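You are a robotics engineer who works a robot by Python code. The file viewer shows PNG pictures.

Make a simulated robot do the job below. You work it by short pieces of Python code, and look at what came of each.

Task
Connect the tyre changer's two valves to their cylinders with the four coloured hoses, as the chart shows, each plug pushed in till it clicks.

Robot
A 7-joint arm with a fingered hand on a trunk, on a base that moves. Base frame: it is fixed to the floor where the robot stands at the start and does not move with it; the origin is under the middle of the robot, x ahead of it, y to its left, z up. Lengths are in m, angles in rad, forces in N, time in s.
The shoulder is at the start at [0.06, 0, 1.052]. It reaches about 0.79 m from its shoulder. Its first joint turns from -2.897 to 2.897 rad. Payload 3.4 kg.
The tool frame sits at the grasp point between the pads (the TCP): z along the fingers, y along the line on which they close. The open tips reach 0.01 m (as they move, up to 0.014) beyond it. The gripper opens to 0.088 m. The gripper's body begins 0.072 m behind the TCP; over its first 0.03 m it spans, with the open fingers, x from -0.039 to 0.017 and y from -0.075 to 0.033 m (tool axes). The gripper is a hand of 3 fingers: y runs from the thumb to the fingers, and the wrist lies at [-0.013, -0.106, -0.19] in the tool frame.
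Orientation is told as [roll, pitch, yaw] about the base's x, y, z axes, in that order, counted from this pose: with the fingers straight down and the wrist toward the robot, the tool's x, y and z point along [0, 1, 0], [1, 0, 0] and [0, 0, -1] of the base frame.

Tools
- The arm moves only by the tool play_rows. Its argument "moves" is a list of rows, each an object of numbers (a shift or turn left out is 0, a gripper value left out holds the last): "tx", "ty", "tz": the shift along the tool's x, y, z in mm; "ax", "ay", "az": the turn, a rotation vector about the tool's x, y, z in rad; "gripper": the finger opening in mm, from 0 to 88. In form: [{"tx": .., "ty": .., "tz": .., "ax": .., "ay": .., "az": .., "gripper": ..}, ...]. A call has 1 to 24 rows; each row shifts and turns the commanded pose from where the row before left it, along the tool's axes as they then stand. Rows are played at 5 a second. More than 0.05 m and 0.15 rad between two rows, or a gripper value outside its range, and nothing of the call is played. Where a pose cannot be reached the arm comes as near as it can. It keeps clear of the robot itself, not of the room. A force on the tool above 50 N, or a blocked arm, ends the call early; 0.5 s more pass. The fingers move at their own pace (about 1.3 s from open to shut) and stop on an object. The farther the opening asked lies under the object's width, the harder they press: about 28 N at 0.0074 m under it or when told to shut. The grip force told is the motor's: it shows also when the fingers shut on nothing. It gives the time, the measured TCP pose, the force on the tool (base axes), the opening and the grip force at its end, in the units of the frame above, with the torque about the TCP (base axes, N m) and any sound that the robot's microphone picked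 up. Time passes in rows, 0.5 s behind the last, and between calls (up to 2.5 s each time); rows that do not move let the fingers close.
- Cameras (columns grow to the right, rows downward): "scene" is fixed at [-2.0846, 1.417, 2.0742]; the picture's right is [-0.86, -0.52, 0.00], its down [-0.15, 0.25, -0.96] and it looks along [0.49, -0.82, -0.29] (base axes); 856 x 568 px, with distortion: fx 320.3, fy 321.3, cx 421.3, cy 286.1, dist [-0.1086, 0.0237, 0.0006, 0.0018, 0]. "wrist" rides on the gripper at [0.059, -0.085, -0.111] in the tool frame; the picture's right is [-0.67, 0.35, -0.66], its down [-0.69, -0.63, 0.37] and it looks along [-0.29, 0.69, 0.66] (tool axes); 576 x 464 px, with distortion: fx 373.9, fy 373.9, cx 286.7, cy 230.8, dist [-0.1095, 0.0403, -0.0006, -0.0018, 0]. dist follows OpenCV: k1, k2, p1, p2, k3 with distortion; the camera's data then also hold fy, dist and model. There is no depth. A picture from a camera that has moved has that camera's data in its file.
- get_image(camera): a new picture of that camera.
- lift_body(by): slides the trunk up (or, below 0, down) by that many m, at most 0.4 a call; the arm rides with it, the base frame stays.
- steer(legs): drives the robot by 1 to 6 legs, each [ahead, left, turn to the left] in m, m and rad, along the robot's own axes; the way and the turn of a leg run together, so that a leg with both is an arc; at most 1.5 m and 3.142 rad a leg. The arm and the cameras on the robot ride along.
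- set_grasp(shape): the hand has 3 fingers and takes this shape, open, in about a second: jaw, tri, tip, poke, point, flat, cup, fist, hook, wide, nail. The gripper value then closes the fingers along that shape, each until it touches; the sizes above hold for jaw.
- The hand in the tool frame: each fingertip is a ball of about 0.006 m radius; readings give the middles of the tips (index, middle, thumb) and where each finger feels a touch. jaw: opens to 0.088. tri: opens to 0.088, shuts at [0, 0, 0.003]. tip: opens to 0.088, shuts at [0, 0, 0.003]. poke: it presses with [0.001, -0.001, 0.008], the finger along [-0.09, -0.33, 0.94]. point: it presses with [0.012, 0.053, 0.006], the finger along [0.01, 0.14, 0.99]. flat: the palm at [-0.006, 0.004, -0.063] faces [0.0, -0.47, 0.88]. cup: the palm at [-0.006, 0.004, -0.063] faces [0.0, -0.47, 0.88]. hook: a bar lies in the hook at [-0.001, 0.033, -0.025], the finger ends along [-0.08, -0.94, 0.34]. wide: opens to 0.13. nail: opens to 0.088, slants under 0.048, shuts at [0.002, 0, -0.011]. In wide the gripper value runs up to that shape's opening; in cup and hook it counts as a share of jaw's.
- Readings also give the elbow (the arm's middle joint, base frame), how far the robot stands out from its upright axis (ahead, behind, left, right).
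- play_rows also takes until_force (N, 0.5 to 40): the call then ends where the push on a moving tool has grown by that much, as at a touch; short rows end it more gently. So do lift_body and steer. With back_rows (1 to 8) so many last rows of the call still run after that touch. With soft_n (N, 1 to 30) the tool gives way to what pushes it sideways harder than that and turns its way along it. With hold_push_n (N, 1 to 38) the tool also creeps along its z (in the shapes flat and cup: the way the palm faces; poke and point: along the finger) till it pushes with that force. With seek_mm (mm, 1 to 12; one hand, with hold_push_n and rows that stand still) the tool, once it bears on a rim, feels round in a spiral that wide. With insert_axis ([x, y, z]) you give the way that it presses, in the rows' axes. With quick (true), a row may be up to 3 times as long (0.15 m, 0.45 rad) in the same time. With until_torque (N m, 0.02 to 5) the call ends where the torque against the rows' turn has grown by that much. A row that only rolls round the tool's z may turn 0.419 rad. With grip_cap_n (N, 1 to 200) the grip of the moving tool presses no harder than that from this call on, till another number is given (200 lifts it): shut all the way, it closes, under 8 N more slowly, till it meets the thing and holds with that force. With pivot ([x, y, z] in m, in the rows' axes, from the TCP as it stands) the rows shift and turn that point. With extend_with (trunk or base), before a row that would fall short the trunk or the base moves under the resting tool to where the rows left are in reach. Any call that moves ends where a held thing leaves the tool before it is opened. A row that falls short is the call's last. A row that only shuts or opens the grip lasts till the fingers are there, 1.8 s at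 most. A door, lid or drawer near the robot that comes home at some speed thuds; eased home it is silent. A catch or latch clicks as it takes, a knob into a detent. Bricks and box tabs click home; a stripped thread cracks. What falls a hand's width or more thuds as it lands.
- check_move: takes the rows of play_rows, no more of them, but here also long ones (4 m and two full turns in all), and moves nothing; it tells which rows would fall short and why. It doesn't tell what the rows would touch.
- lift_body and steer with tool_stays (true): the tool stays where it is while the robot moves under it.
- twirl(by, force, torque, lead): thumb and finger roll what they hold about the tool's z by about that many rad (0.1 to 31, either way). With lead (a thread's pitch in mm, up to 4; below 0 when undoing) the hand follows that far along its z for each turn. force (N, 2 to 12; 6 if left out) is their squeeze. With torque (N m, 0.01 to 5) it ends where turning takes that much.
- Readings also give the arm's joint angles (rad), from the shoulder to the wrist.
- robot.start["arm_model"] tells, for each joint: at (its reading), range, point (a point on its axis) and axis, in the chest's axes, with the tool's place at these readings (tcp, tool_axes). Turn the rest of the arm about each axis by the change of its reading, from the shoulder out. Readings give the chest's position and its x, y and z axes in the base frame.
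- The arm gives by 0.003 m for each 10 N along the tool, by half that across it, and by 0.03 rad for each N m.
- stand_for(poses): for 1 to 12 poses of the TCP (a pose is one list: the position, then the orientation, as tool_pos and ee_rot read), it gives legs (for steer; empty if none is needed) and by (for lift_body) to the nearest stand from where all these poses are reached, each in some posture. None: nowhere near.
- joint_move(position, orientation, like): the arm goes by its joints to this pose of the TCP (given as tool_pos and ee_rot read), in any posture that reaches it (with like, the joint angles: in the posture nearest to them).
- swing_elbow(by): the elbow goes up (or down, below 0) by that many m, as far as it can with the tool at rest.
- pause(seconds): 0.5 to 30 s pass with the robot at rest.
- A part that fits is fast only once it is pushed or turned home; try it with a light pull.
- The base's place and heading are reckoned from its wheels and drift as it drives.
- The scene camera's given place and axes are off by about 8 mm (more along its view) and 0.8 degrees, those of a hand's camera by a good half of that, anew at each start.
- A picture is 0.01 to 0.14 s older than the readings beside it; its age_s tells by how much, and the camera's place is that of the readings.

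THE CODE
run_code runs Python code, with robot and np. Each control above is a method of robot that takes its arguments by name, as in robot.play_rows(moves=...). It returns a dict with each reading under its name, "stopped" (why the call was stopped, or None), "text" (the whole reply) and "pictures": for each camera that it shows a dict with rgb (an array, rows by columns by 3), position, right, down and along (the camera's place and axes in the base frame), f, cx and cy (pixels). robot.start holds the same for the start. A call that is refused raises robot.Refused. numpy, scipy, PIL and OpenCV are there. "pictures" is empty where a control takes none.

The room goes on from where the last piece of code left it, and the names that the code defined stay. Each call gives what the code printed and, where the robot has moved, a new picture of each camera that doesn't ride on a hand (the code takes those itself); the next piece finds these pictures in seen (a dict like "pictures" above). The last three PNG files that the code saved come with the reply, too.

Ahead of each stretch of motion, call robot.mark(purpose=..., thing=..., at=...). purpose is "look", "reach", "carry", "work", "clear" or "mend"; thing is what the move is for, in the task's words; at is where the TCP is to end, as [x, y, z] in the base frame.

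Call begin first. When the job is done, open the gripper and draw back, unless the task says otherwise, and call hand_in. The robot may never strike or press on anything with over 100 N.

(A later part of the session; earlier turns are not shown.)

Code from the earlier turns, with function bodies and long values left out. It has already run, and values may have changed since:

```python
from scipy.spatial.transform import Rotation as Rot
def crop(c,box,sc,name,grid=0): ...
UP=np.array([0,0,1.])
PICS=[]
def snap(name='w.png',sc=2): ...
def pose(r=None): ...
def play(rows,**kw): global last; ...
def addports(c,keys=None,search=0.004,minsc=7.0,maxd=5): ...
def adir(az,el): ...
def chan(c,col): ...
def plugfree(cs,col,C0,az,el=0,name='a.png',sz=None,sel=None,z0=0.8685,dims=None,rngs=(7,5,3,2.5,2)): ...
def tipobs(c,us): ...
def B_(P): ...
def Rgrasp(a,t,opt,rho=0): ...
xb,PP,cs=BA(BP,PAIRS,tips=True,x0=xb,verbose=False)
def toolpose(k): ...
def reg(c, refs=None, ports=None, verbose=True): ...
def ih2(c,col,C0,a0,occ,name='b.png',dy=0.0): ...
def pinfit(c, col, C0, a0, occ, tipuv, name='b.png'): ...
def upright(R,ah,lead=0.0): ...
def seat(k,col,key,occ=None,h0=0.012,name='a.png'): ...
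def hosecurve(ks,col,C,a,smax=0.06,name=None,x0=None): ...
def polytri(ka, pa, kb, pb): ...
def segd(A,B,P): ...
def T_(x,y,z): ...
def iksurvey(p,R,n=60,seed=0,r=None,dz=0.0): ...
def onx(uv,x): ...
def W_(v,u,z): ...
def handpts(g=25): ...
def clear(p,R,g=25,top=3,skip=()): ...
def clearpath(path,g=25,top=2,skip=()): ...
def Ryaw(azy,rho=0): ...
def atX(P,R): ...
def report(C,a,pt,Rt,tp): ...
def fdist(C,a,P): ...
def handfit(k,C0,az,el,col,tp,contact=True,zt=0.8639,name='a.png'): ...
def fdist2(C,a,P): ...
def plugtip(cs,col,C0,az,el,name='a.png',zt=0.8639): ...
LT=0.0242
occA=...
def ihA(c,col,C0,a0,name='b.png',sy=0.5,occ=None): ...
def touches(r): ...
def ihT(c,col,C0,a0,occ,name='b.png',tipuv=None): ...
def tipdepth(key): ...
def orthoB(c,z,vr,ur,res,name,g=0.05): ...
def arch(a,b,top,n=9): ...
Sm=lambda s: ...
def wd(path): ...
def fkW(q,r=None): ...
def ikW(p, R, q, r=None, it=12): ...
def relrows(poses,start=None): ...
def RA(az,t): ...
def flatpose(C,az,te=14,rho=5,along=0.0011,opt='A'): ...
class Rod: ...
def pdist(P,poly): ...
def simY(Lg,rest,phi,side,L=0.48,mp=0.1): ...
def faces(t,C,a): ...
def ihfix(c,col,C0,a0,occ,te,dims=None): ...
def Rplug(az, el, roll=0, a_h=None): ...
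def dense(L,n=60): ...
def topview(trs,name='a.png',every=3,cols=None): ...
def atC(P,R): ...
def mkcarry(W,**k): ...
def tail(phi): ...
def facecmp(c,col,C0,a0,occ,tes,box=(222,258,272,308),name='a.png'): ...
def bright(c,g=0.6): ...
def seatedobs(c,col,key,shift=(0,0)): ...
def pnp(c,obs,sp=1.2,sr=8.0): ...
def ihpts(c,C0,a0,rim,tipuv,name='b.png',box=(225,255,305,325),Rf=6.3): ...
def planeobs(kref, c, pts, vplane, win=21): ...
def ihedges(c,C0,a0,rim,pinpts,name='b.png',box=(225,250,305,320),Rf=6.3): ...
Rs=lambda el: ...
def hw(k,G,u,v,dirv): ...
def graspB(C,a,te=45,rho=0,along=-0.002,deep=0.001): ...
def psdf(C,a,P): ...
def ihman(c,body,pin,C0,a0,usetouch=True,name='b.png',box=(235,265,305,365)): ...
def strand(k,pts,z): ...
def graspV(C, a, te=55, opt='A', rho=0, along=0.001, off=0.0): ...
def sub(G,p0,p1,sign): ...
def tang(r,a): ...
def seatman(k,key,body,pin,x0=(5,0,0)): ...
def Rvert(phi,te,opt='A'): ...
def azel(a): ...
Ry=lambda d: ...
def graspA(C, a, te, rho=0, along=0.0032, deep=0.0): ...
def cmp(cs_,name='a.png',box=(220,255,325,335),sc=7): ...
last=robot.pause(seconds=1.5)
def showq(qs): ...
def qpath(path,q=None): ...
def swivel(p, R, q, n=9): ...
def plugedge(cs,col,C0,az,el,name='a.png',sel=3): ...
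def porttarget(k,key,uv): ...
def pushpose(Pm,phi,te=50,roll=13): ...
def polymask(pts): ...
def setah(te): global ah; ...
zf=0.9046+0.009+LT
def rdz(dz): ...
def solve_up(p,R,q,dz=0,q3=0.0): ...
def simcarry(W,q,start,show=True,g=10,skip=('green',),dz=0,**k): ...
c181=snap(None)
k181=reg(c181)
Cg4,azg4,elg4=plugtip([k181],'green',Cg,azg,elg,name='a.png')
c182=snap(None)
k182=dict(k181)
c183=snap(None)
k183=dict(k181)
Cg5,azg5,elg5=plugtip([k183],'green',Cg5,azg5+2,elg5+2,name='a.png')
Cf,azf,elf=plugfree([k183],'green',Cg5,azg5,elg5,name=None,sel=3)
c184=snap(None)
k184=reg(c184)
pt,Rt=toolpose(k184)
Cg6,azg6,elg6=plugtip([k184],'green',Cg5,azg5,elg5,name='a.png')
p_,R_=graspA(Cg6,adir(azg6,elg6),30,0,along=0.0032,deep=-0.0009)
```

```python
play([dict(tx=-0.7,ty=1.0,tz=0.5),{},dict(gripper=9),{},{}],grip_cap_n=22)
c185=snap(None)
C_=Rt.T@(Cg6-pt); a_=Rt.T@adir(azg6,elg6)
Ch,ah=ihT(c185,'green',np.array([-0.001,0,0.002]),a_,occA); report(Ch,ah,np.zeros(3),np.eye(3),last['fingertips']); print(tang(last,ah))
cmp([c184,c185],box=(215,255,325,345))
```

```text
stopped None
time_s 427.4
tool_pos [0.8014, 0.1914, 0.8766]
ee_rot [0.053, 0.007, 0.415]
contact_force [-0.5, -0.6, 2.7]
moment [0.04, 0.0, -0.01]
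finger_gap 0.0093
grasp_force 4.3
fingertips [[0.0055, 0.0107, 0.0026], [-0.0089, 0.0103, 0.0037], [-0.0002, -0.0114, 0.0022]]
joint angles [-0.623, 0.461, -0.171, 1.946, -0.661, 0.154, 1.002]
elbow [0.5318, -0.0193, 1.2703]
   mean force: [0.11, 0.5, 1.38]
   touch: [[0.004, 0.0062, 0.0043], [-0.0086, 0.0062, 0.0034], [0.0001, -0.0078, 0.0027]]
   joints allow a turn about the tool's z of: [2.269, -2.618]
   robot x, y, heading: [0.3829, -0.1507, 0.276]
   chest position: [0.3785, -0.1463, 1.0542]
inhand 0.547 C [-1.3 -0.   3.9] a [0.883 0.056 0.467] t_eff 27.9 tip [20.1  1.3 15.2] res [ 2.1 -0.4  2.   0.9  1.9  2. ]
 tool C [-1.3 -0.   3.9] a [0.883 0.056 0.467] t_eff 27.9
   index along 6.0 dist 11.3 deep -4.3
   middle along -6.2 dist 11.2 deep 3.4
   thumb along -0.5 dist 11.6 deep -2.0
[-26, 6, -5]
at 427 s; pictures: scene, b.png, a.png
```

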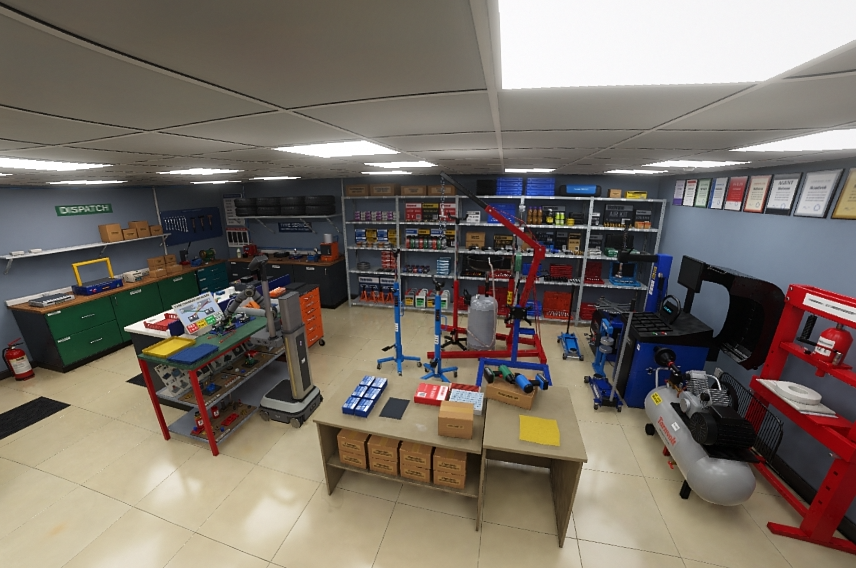

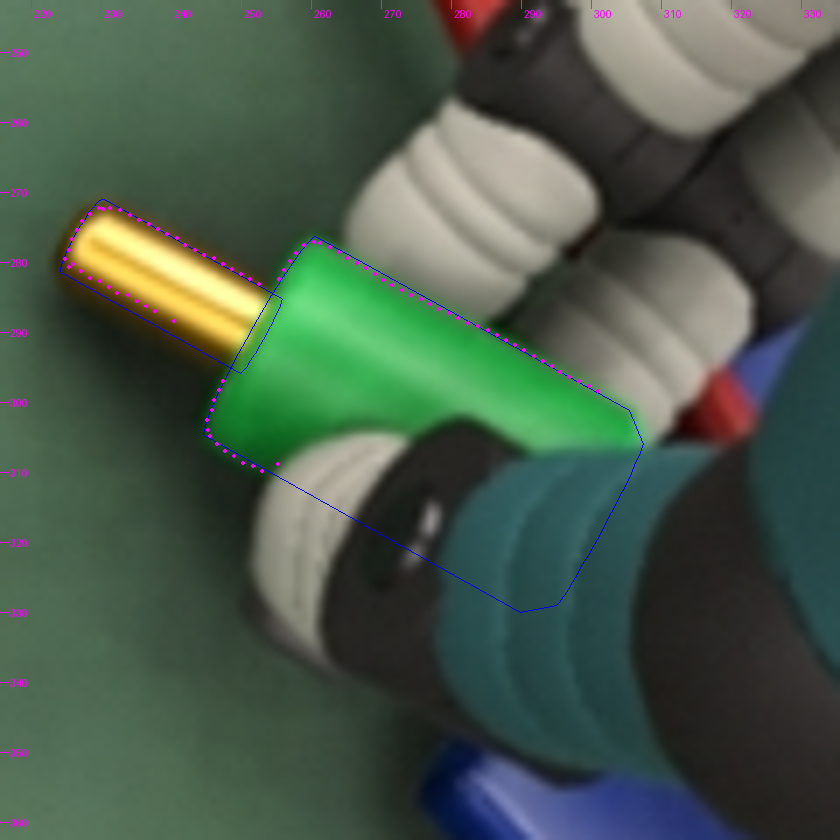

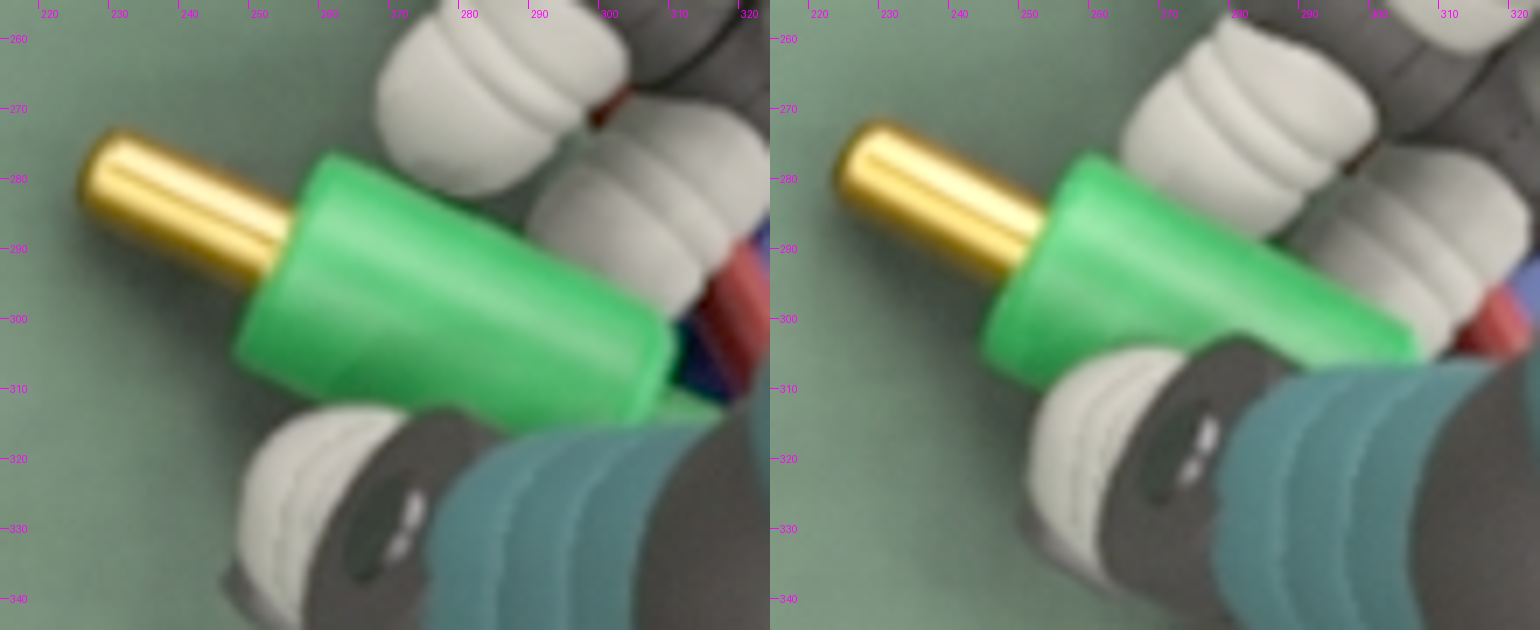

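```python
for i,c in enumerate(PICS[-30:]):
    r=c['r']; print(i-30,r['time_s'],B_(np.array(r['tool_pos'])),r['finger_gap'],r['grasp_force'],touches(r))
```

```text
-30 361.2 [ 0.8951 -0.0141  0.8736] 0.0067 20.2 [[0.0072, 0.0059, 0.0032], [-0.008, 0.0075, 0.0007], [-0.0006, -0.0059, 0.0022]]
-29 362.7 [ 0.8953 -0.0129  0.8748] 0.0055 13.7 [[0.006, 0.0079, 0.0041], [-0.0079, 0.0047, 0.0018], [0.0015, -0.0059, 0.0026]]
-28 365.7 [ 0.9231 -0.0538  0.9668] 0.0057 16.6 [[0.0046, 0.009, 0.0043], [-0.0074, 0.0053, 0.0009], [0.0007, -0.0066, 0.0013]]
-27 367.8 [ 0.9582 -0.1096  0.961 ] 0.0072 15.6 [[0.0049, 0.0064, 0.0043], [-0.0073, 0.0057, 0.0005], [-0.0006, -0.0053, 0.0017]]
-26 369.4 [ 0.9583 -0.1112  0.9529] 0.0002 0.0 [[0.0091, 0.0098, -0.0384], None, None]
-25 375.6 [ 0.8848 -0.0307  0.879 ] 0.0217 0.0 [None, None, None]
-24 377.1 [ 0.8941 -0.0116  0.8771] 0.0217 0.1 [None, None, None]
-23 377.7 [ 0.894  -0.0122  0.8725] 0.0217 0.0 [None, None, None]
-22 379.1 [ 0.894  -0.0122  0.8724] 0.011 10.4 [[0.0044, 0.0082, 0.003], [-0.008, 0.0073, 0.0006], [0.0, -0.0048, 0.0026]]
-21 380.5 [ 0.8938 -0.0121  0.873 ] 0.0081 14.0 [[0.0033, 0.0075, 0.0025], [-0.0081, 0.0081, -0.0003], [0.0005, -0.0051, 0.002]]
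-20 384.5 [ 0.9585 -0.1077  0.9566] 0.0101 16.7 [[0.0035, 0.0087, 0.0027], [-0.0056, 0.0069, -0.0009], [0.0013, -0.0054, 0.0021]]
-19 387.1 [ 0.9582 -0.1119  0.9471] 0.0088 14.8 [[0.0064, 0.0086, 0.003], [-0.0062, 0.0063, -0.002], [0.0027, -0.0045, 0.0014]]
-18 389.1 [ 0.9589 -0.1107  0.938 ] 0.0079 8.5 [[0.0054, 0.0081, 0.0059], None, [0.001, -0.0048, 0.0008]]
-17 393.0 [ 0.9551 -0.1113  0.9653] 0.0228 0.0 [None, None, None]
-16 395.0 [ 0.9577 -0.1102  0.9652] 0.0 4.7 [[0.0071, 0.0036, 0.0078], None, [0.0048, -0.0069, 0.0086]]
-15 396.7 [ 0.9567 -0.109   0.9629] 0.0 4.3 [[0.006, 0.0037, 0.0073], None, [0.0047, -0.006, 0.0063]]
-14 398.0 [ 0.9575 -0.1094  0.9574] 0.0 4.3 [[0.0054, 0.0046, 0.0055], None, [0.0027, -0.0057, 0.0058]]
-13 400.6 [ 0.9583 -0.1103  0.9647] 0.0 13.8 [None, None, None]
-12 403.4 [ 0.9584 -0.1079  0.9609] 0.0 4.6 [[0.0094, 0.0023, 0.0072], None, [0.0056, -0.007, 0.0079]]
-11 406.9 [0.8128 0.0137 0.9582] 0.0247 0.0 [None, None, None]
-10 408.6 [0.7839 0.059  0.901 ] 0.0291 0.0 [None, None, None]
-9 412.8 [0.7857 0.0597 0.8722] 0.0098 4.2 [[0.0046, 0.0081, 0.0042], [-0.0104, 0.0084, 0.006], [-0.0003, -0.0067, 0.0029]]
-8 415.7 [0.8426 0.0524 0.88  ] 0.0115 9.8 [[0.0046, 0.0079, 0.0023], [-0.0084, 0.0075, 0.002], [0.0005, -0.0053, 0.0008]]
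-7 417.4 [0.8911 0.0357 0.8752] 0.0115 10.3 [[0.0042, 0.0076, 0.0029], [-0.0078, 0.0072, 0.002], [0.0007, -0.0053, 0.0002]]
-6 422.3 [ 0.8185 -0.0291  0.9126] 0.027 0.1 [None, None, None]
-5 423.9 [ 0.8174 -0.0305  0.8764] 0.0225 0.2 [None, None, None]
-4 423.9 [ 0.8174 -0.0305  0.8764] 0.0225 0.2 [None, None, None]
-3 423.9 [ 0.8174 -0.0305  0.8764] 0.0225 0.2 [None, None, None]
-2 425.2 [ 0.8217 -0.0344  0.8763] 0.0188 0.0 [None, None, None]
-1 427.4 [ 0.8231 -0.0369  0.8766] 0.0093 4.3 [[0.004, 0.0062, 0.0043], [-0.0086, 0.0062, 0.0034], [0.0001, -0.0078, 0.0027]]
at 427 s; pictures: none, as the robot has not moved
```

```python
for i in (-22,-21,-20):
    C_,a_=ihT(PICS[i],'green',np.array([-0.001,0.001,0.002]),np.array([0.85,0,0.52]),occA,name=None); report(C_,a_,np.zeros(3),np.eye(3),PICS[i]['r']['fingertips']); print(tang(PICS[i]['r'],a_))
cmp([PICS[-23],PICS[-22],PICS[-21],c185],box=(215,255,325,345),sc=6)
```

```text
inhand 0.416 C [-1.1  2.   0.2] a [ 0.834 -0.027  0.551] t_eff 33.5 tip [19.1  1.3 13.6] res [-0.6 -0.3  1.4  0.   1.5  0.4]
 tool C [-1.1  2.   0.2] a [ 0.834 -0.027  0.551] t_eff 33.5
   index along 6.1 dist 9.3 deep -1.7
   middle along -5.4 dist 10.8 deep 5.8
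   thumb along 1.7 dist 11.3 deep 1.6
[-20, 23, 2]
inhand 0.409 C [-0.6  2.1 -0.6] a [ 0.79  -0.126  0.6  ] t_eff 37.2 tip [18.5 -0.9 13.9] res [-0.1 -0.9  1.   0.6  1.8  0.6]
 tool C [-0.6  2.1 -0.6] a [ 0.79  -0.126  0.6  ] t_eff 37.2
   index along 5.2 dist 9.7 deep -1.2
   middle along -5.6 dist 10.5 deep 7.6
   thumb along 2.6 dist 11.5 deep 2.6
[-21, 58, 17]
inhand 0.374 C [ 0.5  2.1 -0.5] a [ 0.745 -0.018  0.666] t_eff 41.8 tip [18.6  1.7 15.6] res [ 1.3  0.1  1.  -0.8  0.9  1.4]
 tool C [ 0.5  2.1 -0.5] a [ 0.745 -0.018  0.666] t_eff 41.8
   index along 4.8 dist 10.7 deep 0.1
   middle along -5.7 dist 10.5 deep 7.6
   thumb along 2.3 dist 10.8 deep 1.4
[-5, 57, -1]
at 427 s; pictures: a.png
```

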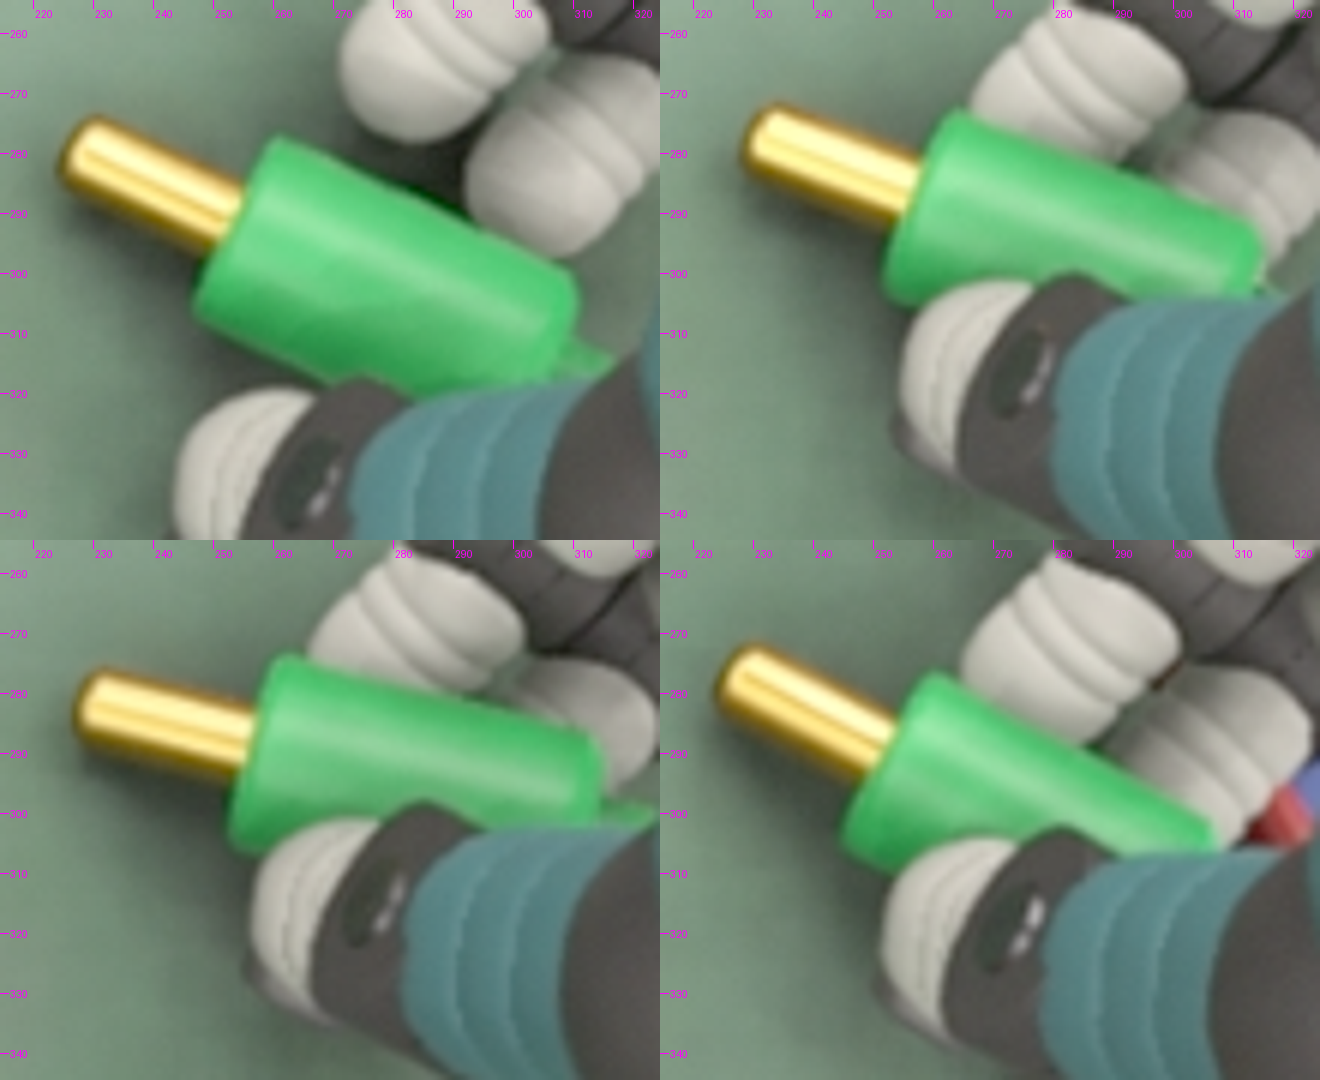

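```python
play([dict(gripper=5.8),{},{}],grip_cap_n=22)
c186=snap(None)
Ch,ah=ihT(c186,'green',Ch,ah,occA); report(Ch,ah,np.zeros(3),np.eye(3),last['fingertips']); print(tang(last,ah))
cmp([c185,c186],box=(215,255,325,345))
```

```text
stopped None
time_s 428.2
tool_pos [0.8014, 0.1915, 0.8765]
ee_rot [0.053, 0.007, 0.415]
contact_force [-0.2, 0.1, 1.6]
moment [0.04, 0.04, 0.04]
finger_gap 0.008
grasp_force 9.7
fingertips [[0.0049, 0.0092, 0.0034], [-0.0091, 0.0101, 0.0029], [-0.0002, -0.0114, 0.0022]]
joint angles [-0.623, 0.461, -0.171, 1.946, -0.661, 0.154, 1.002]
elbow [0.5318, -0.0193, 1.2703]
   mean force: [0.61, -0.11, 1.68]
   touch: [[0.0047, 0.0063, 0.0038], [-0.0098, 0.0064, 0.003], [-0.0001, -0.0066, 0.0026]]
   joints allow a turn about the tool's z of: [2.269, -2.618]
   robot x, y, heading: [0.3829, -0.1507, 0.276]
   chest position: [0.3786, -0.1463, 1.0542]
inhand 0.454 C [-1.5 -0.1  4.6] a [0.9   0.049 0.433] t_eff 25.7 tip [20.3  1.1 15. ] res [0.  0.6 1.3 0.9 2.  0.5]
 tool C [-1.5 -0.1  4.6] a [0.9   0.049 0.433] t_eff 25.7
   index along 5.7 dist 9.8 deep -3.8
   middle along -7.0 dist 10.7 deep 1.8
   thumb along -0.4 dist 11.6 deep -2.7
[-9, -6, -4]
at 428 s; pictures: scene, b.png, a.png
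```

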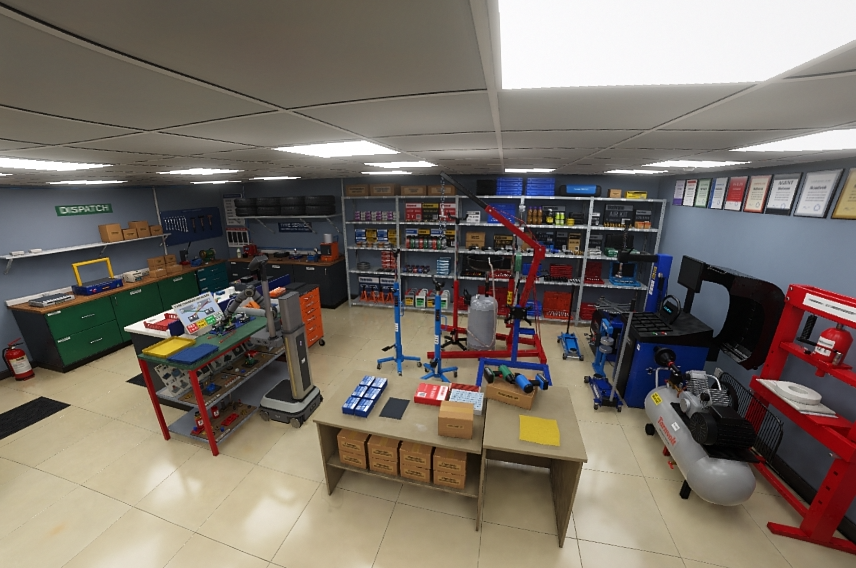

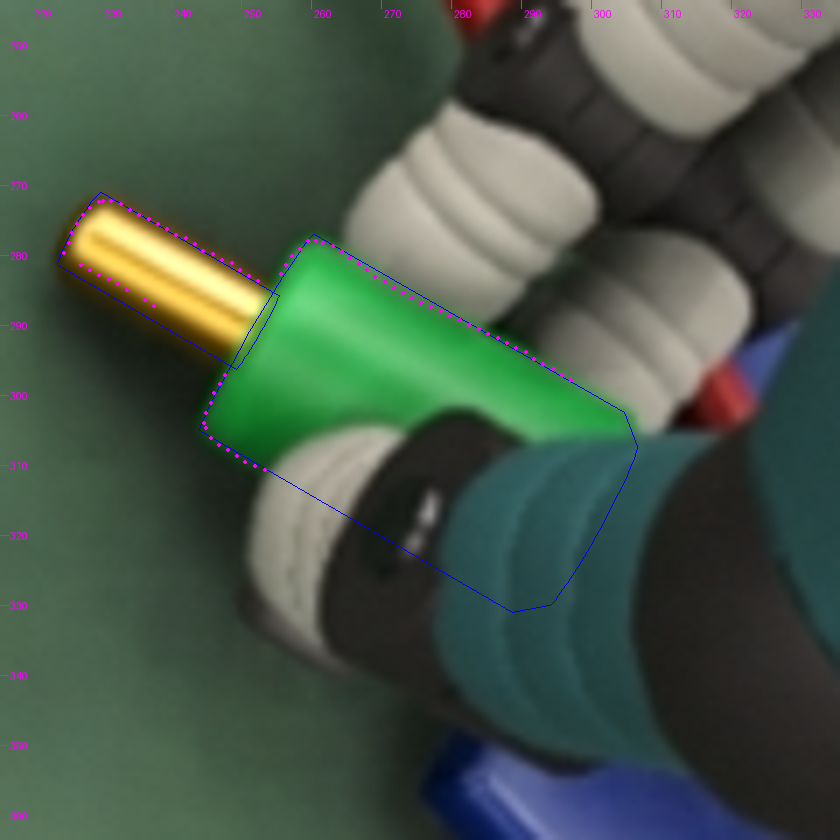

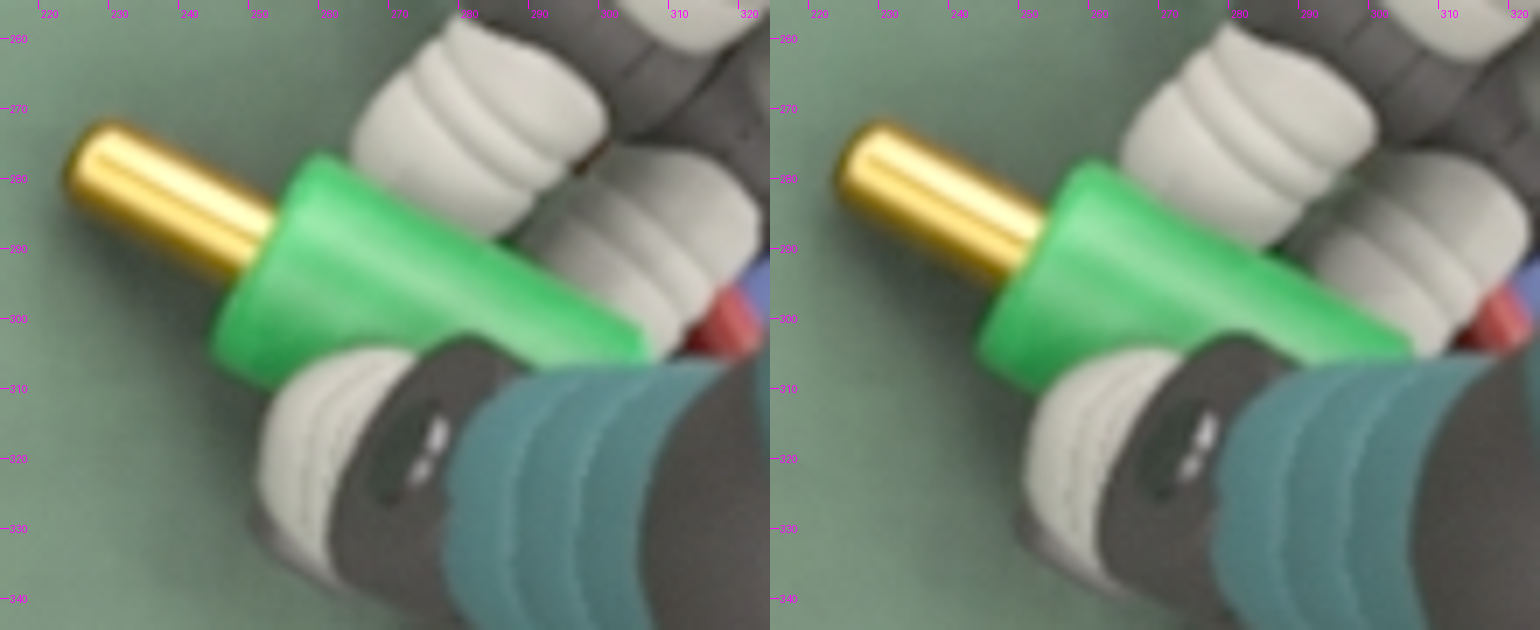

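```python
robot.mark(purpose='reach',thing='green hose plug',at=list(map(float,pose()[0]-UP*0.0015)))
play([dict(gripper=15),dict(tx=-0.4,tz=1.6),{},dict(gripper=9),{},{}],grip_cap_n=22)
c187=snap(None)
Ch,ah=ihT(c187,'green',np.array([-0.001,0.0005,0.002]),np.array([0.86,0,0.5]),occA); report(Ch,ah,np.zeros(3),np.eye(3),last['fingertips']); print(tang(last,ah))
cmp([c185,c187],box=(215,255,325,345))
```

```text
stopped None
time_s 431.1
tool_pos [0.8012, 0.1915, 0.8756]
ee_rot [0.052, 0.005, 0.416]
contact_force [1.2, 0.3, 2.2]
moment [0.01, -0.05, 0.0]
finger_gap 0.0089
grasp_force 3.9
fingertips [[0.0047, 0.0104, 0.0027], [-0.0093, 0.0102, 0.004], [-0.0002, -0.0114, 0.0022]]
joint angles [-0.63, 0.464, -0.18, 1.948, -0.663, 0.148, 1.007]
elbow [0.5346, -0.0202, 1.2717]
   mean force: [-0.03, 0.23, 2.15]
   touch: [[0.0042, 0.0062, 0.0042], [-0.0089, 0.007, 0.0031], [0.0002, -0.0069, 0.0025]]
   joints allow a turn about the tool's z of: [2.269, -2.618]
   robot x, y, heading: [0.3829, -0.1507, 0.276]
   chest position: [0.3785, -0.1464, 1.0542]
inhand 0.48 C [-1.7  0.2  3.5] a [0.91  0.001 0.414] t_eff 24.4 tip [20.4  0.2 13.5] res [ 1.3 -0.5  1.2  1.   2.2  1. ]
 tool C [-1.7  0.2  3.5] a [0.91  0.001 0.414] t_eff 24.4
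   index along 5.5 dist 10.7 deep -3.4
   middle along -6.7 dist 10.6 deep 3.6
   thumb along 0.8 dist 11.7 deep -1.8
[-21, 17, -1]
at 431 s; pictures: scene, b.png, a.png
```

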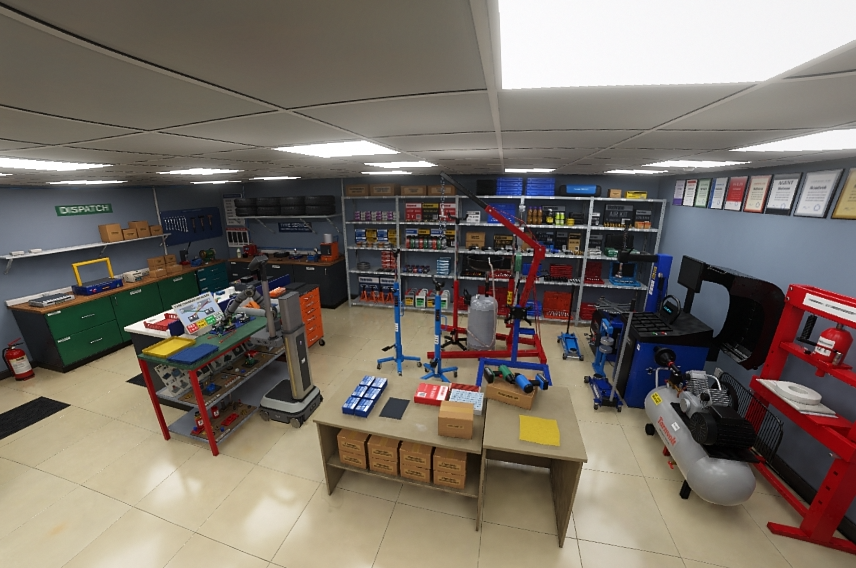

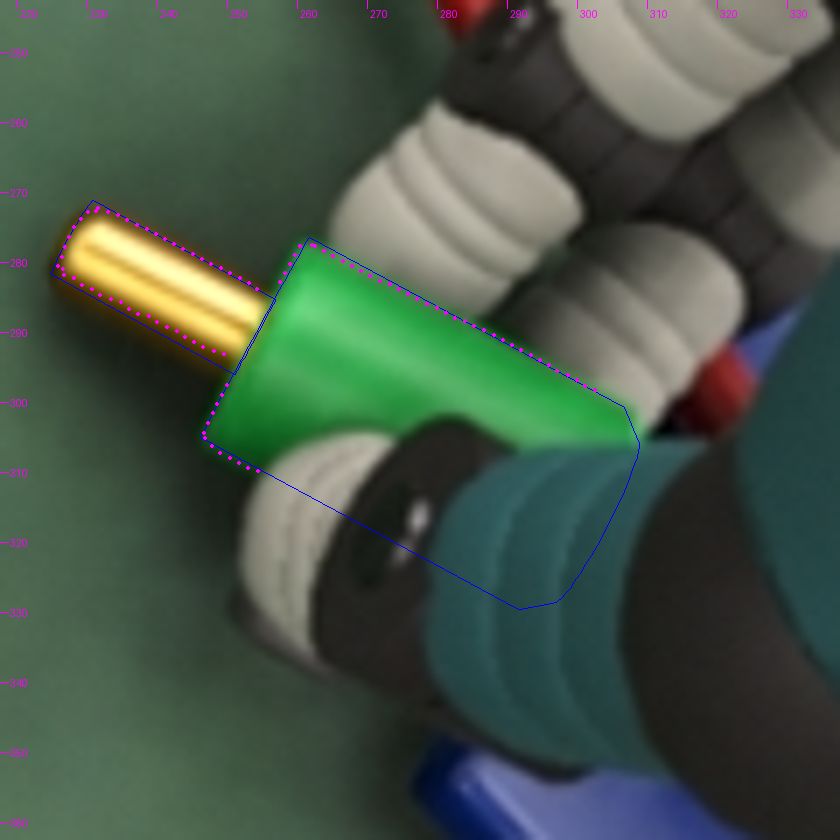

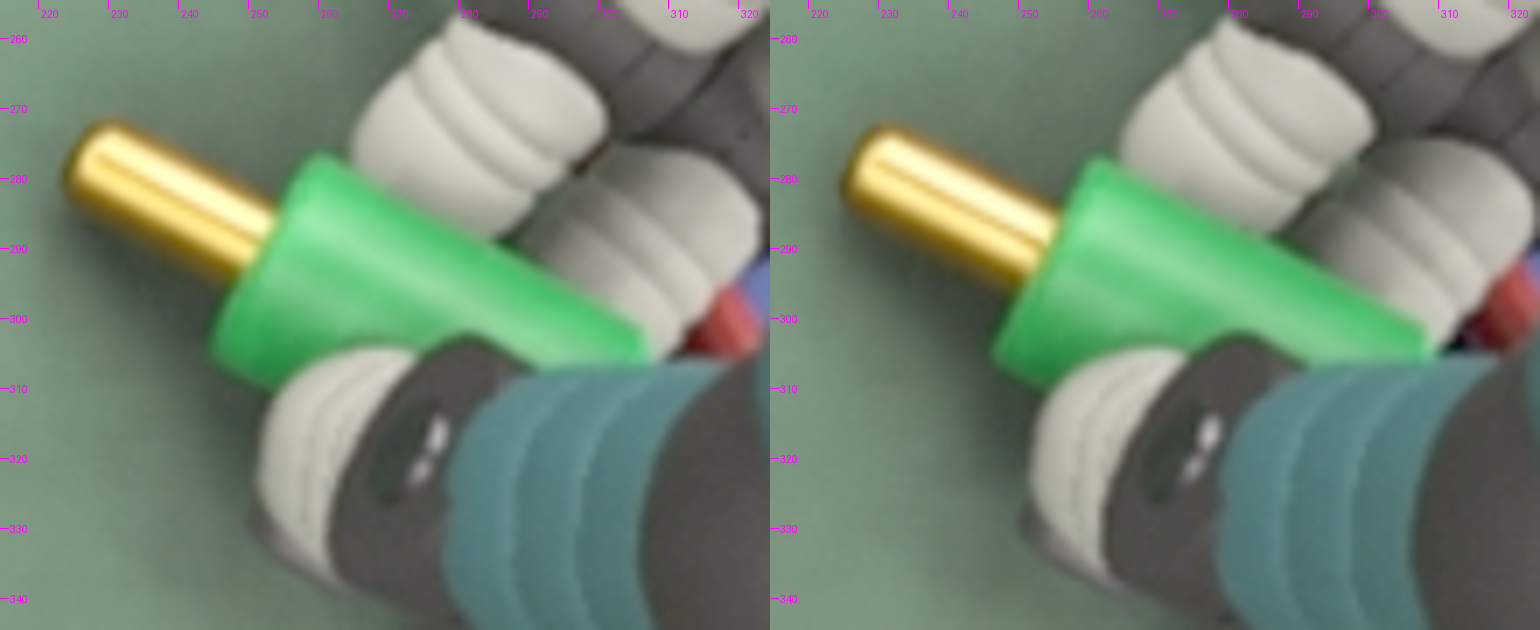

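```python
play([dict(gripper=5.5),{},{}],grip_cap_n=22)
c188=snap(None)
Ch,ah=ihT(c188,'green',Ch,ah,occA); report(Ch,ah,np.zeros(3),np.eye(3),last['fingertips']); print(tang(last,ah))
cmp([c187,c188],box=(215,255,325,345))
```

```text
stopped None
time_s 432.3
tool_pos [0.8014, 0.1915, 0.8754]
ee_rot [0.052, 0.005, 0.416]
contact_force [0.7, 1.1, 4.2]
moment [0.0, -0.08, 0.01]
finger_gap 0.0086
grasp_force 11.7
fingertips [[0.0059, 0.0089, 0.0035], [-0.0086, 0.0098, 0.0039], [-0.0002, -0.0114, 0.0022]]
joint angles [-0.63, 0.464, -0.18, 1.948, -0.663, 0.147, 1.005]
elbow [0.5346, -0.0202, 1.2717]
   mean force: [0.51, 0.65, 3.07]
   touch: [[0.0054, 0.0061, 0.0038], [-0.0088, 0.007, 0.0025], [-0.0002, -0.0064, 0.0035]]
   joints allow a turn about the tool's z of: [2.269, -2.618]
   robot x, y, heading: [0.3829, -0.1507, 0.276]
   chest position: [0.3785, -0.1463, 1.0542]
inhand 0.446 C [-1.7  0.   3.7] a [0.909 0.01  0.418] t_eff 24.7 tip [20.2  0.3 13.8] res [-0.6  0.1  0.7  0.9  2.  -0.1]
 tool C [-1.7  0.   3.7] a [0.909 0.01  0.418] t_eff 24.7
   index along 6.9 dist 9.4 deep -3.4
   middle along -6.1 dist 10.3 deep 3.0
   thumb along 0.6 dist 11.6 deep -2.0
[-10, 23, -13]
at 432 s; pictures: scene, b.png, a.png
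```

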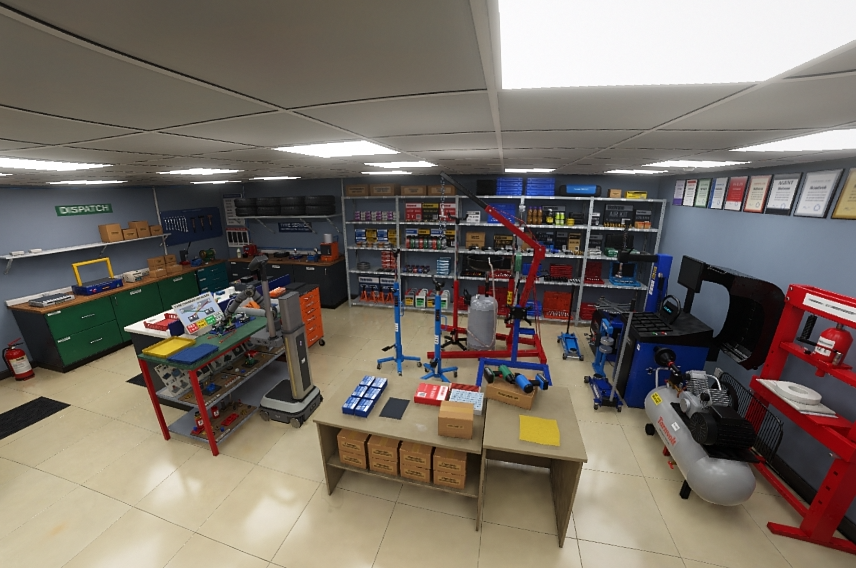

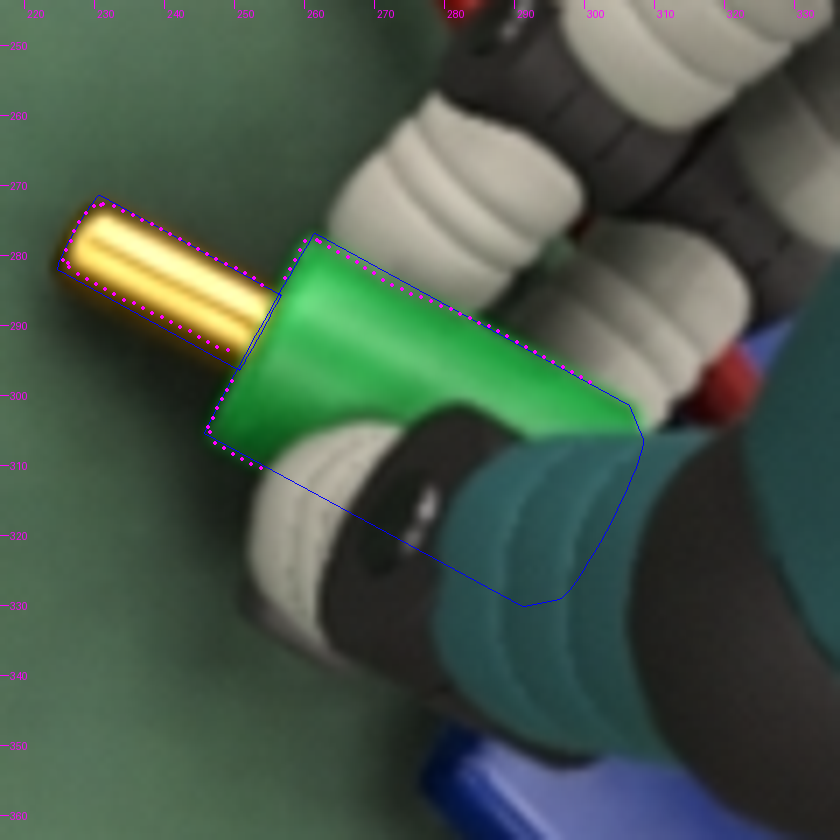

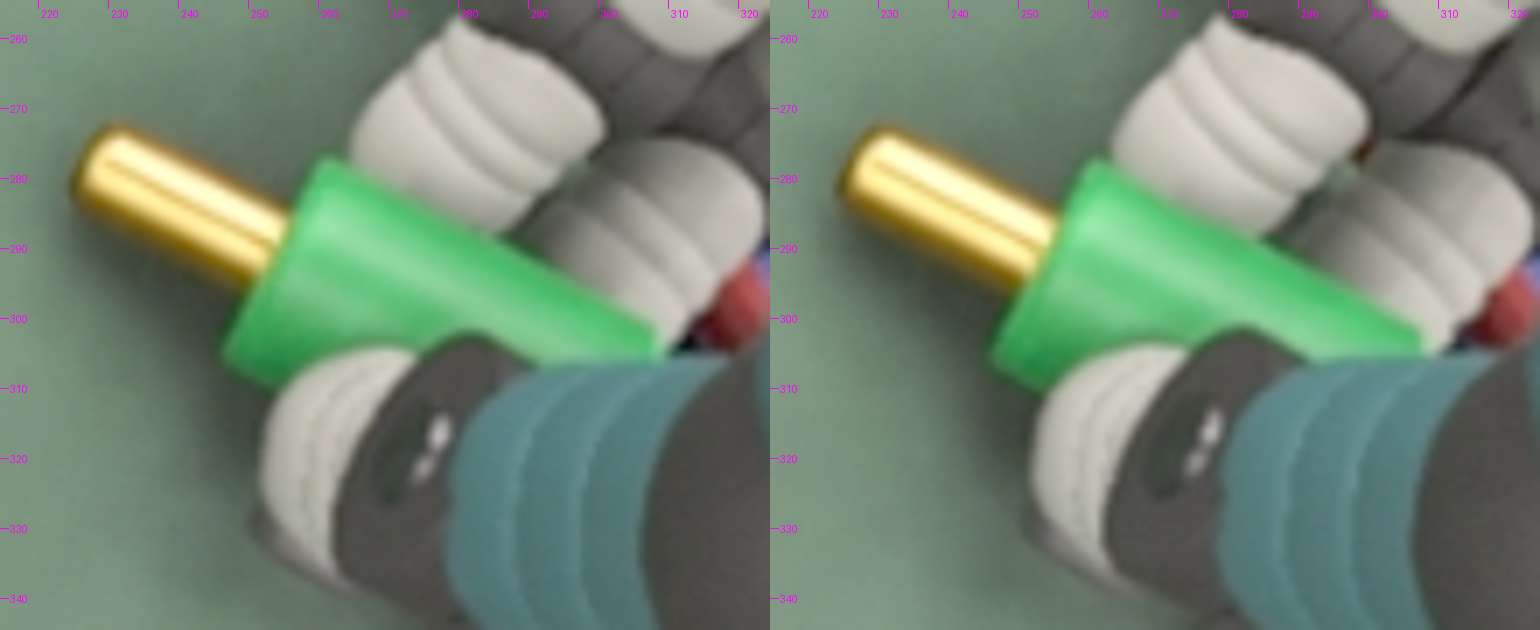

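```python
print([PICS[i]['r']['contact_force'] for i in range(len(PICS)) if 379<PICS[i]['r']['time_s']<381])
play([dict(gripper=17),dict(tx=-0.2,tz=2.2),{},dict(gripper=9),{},{}],grip_cap_n=22)
c189=snap(None)
Ch,ah=ihT(c189,'green',np.array([-0.001,0.0005,0.002]),np.array([0.88,0,0.47]),occA); report(Ch,ah,np.zeros(3),np.eye(3),last['fingertips']); print(tang(last,ah))
cmp([c188,c189],box=(215,255,325,345))
```

```text
[[-0.6, -0.1, -0.7], [-0.5, -0.4, 1.2]]
stopped None
time_s 435.3
tool_pos [0.8007, 0.1931, 0.8726]
ee_rot [0.05, 0.001, 0.417]
contact_force [0.0, 2.0, 3.4]
moment [0.02, -0.1, 0.04]
finger_gap 0.0106
grasp_force 8.0
fingertips [[0.0056, 0.0107, 0.0036], [-0.0103, 0.0106, 0.003], [-0.0001, -0.0089, 0.0009]]
joint angles [-0.646, 0.471, -0.195, 1.946, -0.668, 0.14, 1.016]
elbow [0.5306, -0.0153, 1.2696]
   mean force: [0.01, 1.08, 3.08]
   touch: [[0.0054, 0.0082, 0.0043], [-0.0074, 0.0083, 0.001], [0.0011, -0.0056, 0.0007]]
   joints allow a turn about the tool's z of: [2.269, -2.618]
   robot x, y, heading: [0.3829, -0.1507, 0.276]
   chest position: [0.3785, -0.1462, 1.0542]
inhand 0.382 C [-1.5  2.1  0. ] a [ 0.867 -0.075  0.492] t_eff 29.6 tip [19.5  0.2 11.9] res [-0.8  0.2  1.2  0.5  0.8  1.2]
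 tool C [-1.5  2.1  0. ] a [ 0.867 -0.075  0.492] t_eff 29.6
   index along 7.3 dist 9.2 deep -0.4
   middle along -6.8 dist 10.6 deep 6.9
   thumb along 2.5 dist 10.8 deep 0.1
[-16, 54, 13]
at 435 s; pictures: scene, b.png, a.png
```

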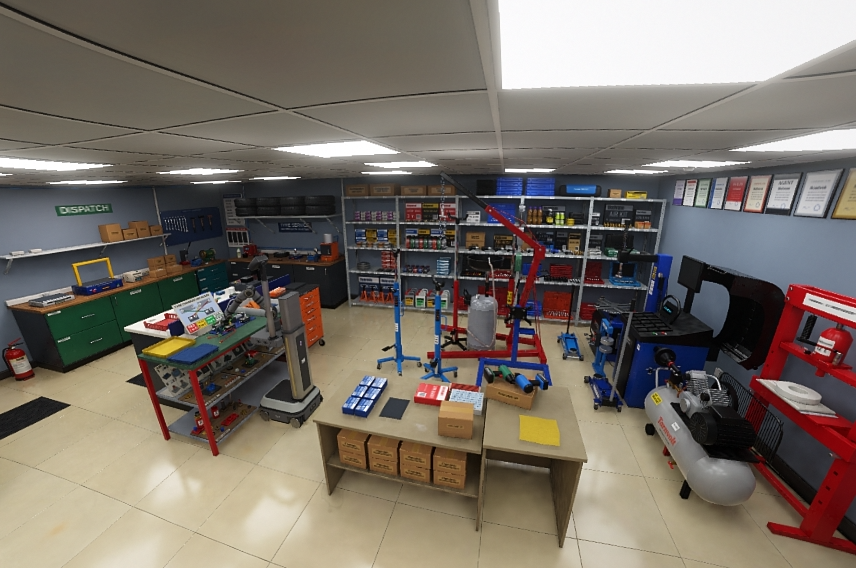

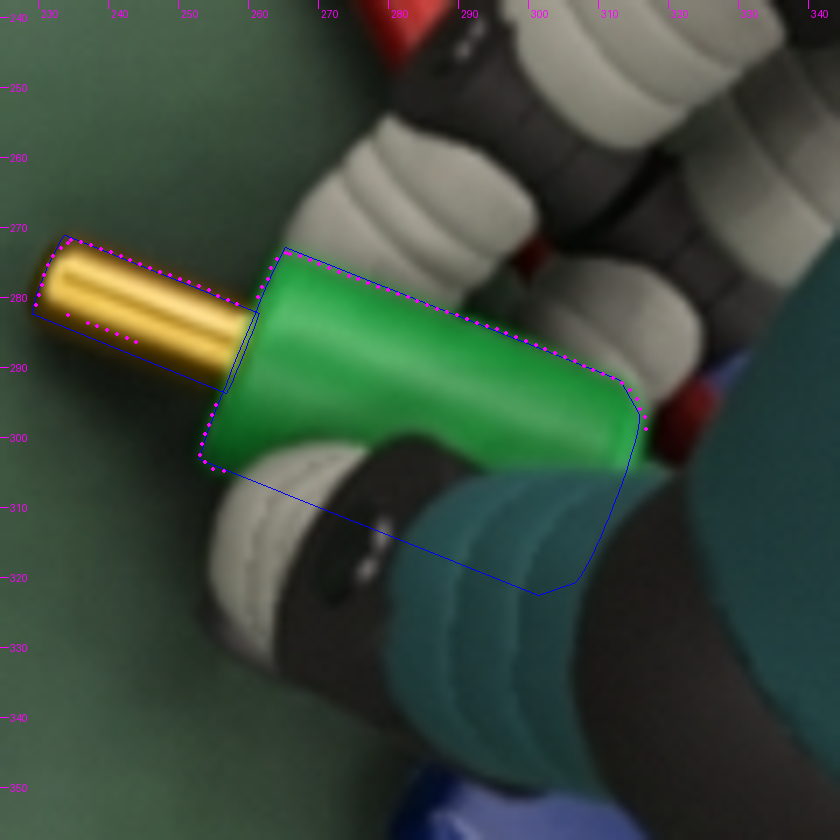

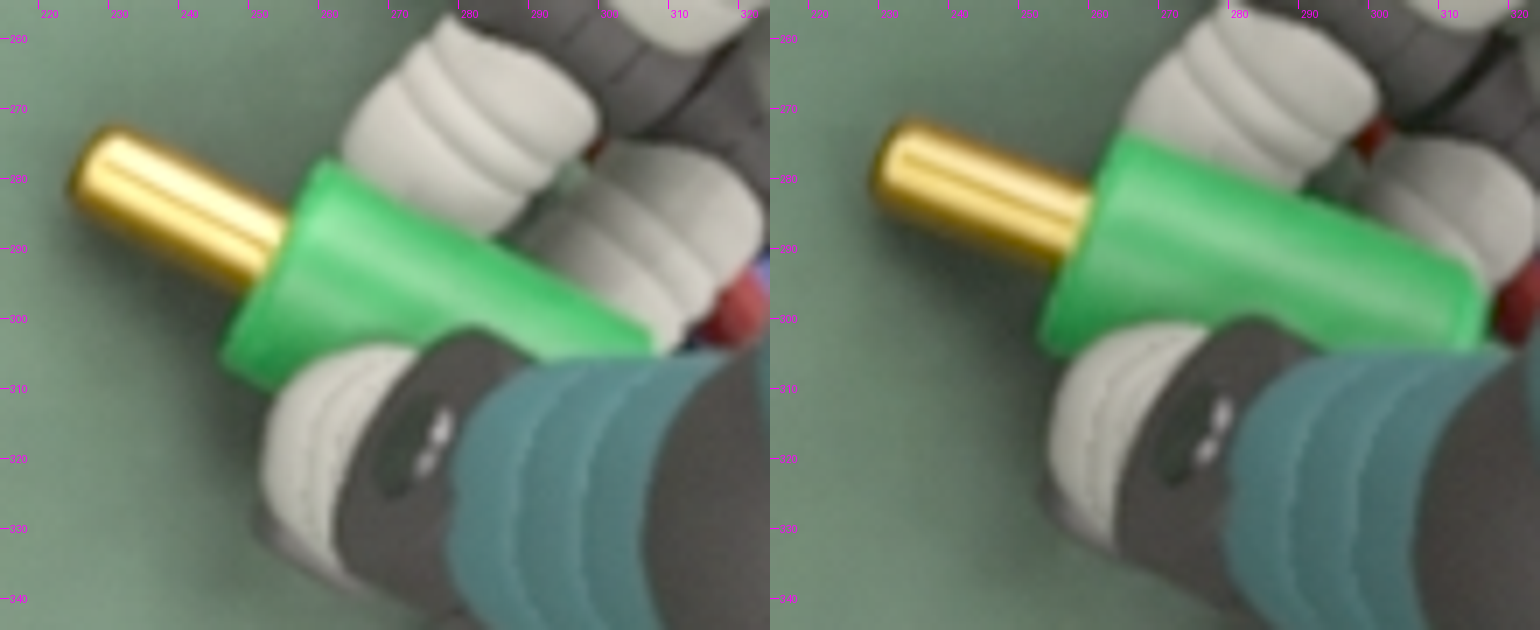

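```python
robot.mark(purpose='carry',thing='green hose plug',at=list(map(float,PP['p3']+UP*0.02)))
play([dict(tz=-1.2,gripper=5.8),{}],grip_cap_n=22)
c190=snap(None)
Ch,ah=ihT(c190,'green',Ch,ah,occA,name=None); print(tang(last,ah))
te=np.degrees(np.arctan2(ah[2],ah[0]))
if 24<te<45 and Ch[2]>-0.003 and last['grasp_force']>8:
    pt,Rt=pose(); pt=pt+np.array([0.0005,-0.0012,0.0005])
    setah(te+2); ah[1]=-0.04; ah/=np.linalg.norm(ah)
    Wg=[(0.817,-0.041,0.90,97,-38,0),(0.797,-0.095,0.945,98,-58,0),(0.777,-0.2,0.965,99,-72,0),(0.802,-0.305,0.96,101,-84,0),(0.856,-0.348,zf,103,-90,0)]
    rows,path=mkcarry(Wg,vstep=0.04); print(len(rows))
    play(rows)
    c191=snap('w.png'); addports(c191,['p3'],maxd=9); k191=reg(c191); pt,Rt=toolpose(k191)
    if last['grasp_force']>3:
        Ch,ah=ihT(c191,'green',Ch,ah,occA); print(tang(last,ah),azel(Rt@ah),'tip-port',B_(pt+Rt@(Ch+LT*ah)-PP['p3'])*1e3)
    cmp([c190,c191],box=(215,255,325,345))
```

```text
stopped None
time_s 436.3
tool_pos [0.8017, 0.1931, 0.8744]
ee_rot [0.05, 0.002, 0.416]
contact_force [0.5, 0.8, 1.5]
moment [0.02, -0.07, 0.01]
finger_gap 0.0091
grasp_force 15.2
fingertips [[0.0056, 0.0107, 0.0036], [-0.009, 0.0095, 0.0034], [-0.0001, -0.0089, 0.0009]]
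joint angles [-0.635, 0.468, -0.185, 1.946, -0.665, 0.145, 1.009]
elbow [0.532, -0.0208, 1.2726]
   touch: [[0.0063, 0.0079, 0.0031], [-0.0068, 0.0071, -0.0003], [0.0005, -0.0054, 0.0008]]
   joints allow a turn about the tool's z of: [2.269, -2.618]
   robot x, y, heading: [0.3829, -0.1507, 0.276]
   chest position: [0.3785, -0.1462, 1.0542]
inhand 0.296 C [-0.8  1.9 -0.6] a [ 0.8   -0.093  0.593] t_eff 36.5 tip [18.6 -0.4 13.7] res [-0.4  0.4  1.5 -0.6  0.6  0.7]
[16, 61, 7]
13
stopped None
time_s 440.0
tool_pos [0.9153, -0.0989, 0.9354]
ee_rot [-0.899, -0.031, 0.475]
contact_force [0.0, 0.1, -0.9]
moment [-0.03, 0.01, 0.02]
finger_gap 0.0074
grasp_force 6.4
fingertips [[0.0048, 0.0083, 0.0034], [-0.0084, 0.0079, 0.0026], [0.0, -0.0064, 0.0006]]
joint angles [-0.6, 0.405, -0.597, 2.154, -2.056, 0.473, 1.55]
elbow [0.534, -0.0457, 1.2829]
   touch: [[0.005, 0.0082, 0.003], -, [0.0014, -0.0051, 0.001]]
   joints allow a turn about the tool's z of: [3.316, -0.175]
   robot x, y, heading: [0.3829, -0.1507, 0.276]
   chest position: [0.3787, -0.1465, 1.0541]
p3 [216.4 272.8] [ 2.8 -1.9] 9.05 8.9 True
reg [-0.4 -0.7 -0.4  0.6  1.9 -0.6] [58, 11] 1 tool [ 0.9154 -0.099   0.9356] read [ 0.9153 -0.0989  0.9354]
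inhand 0.978 C [-2.7  2.2  1. ] a [ 0.683 -0.085  0.725] t_eff 46.7 tip [13.9  0.2 18.6] res [-3.1  1.7 -2.1  1.5]
[77, None, 30] (-99, -81) tip-port [-0.9 -5.2  8.4]
at 440 s; pictures: scene, w.png, b.png, a.png
```

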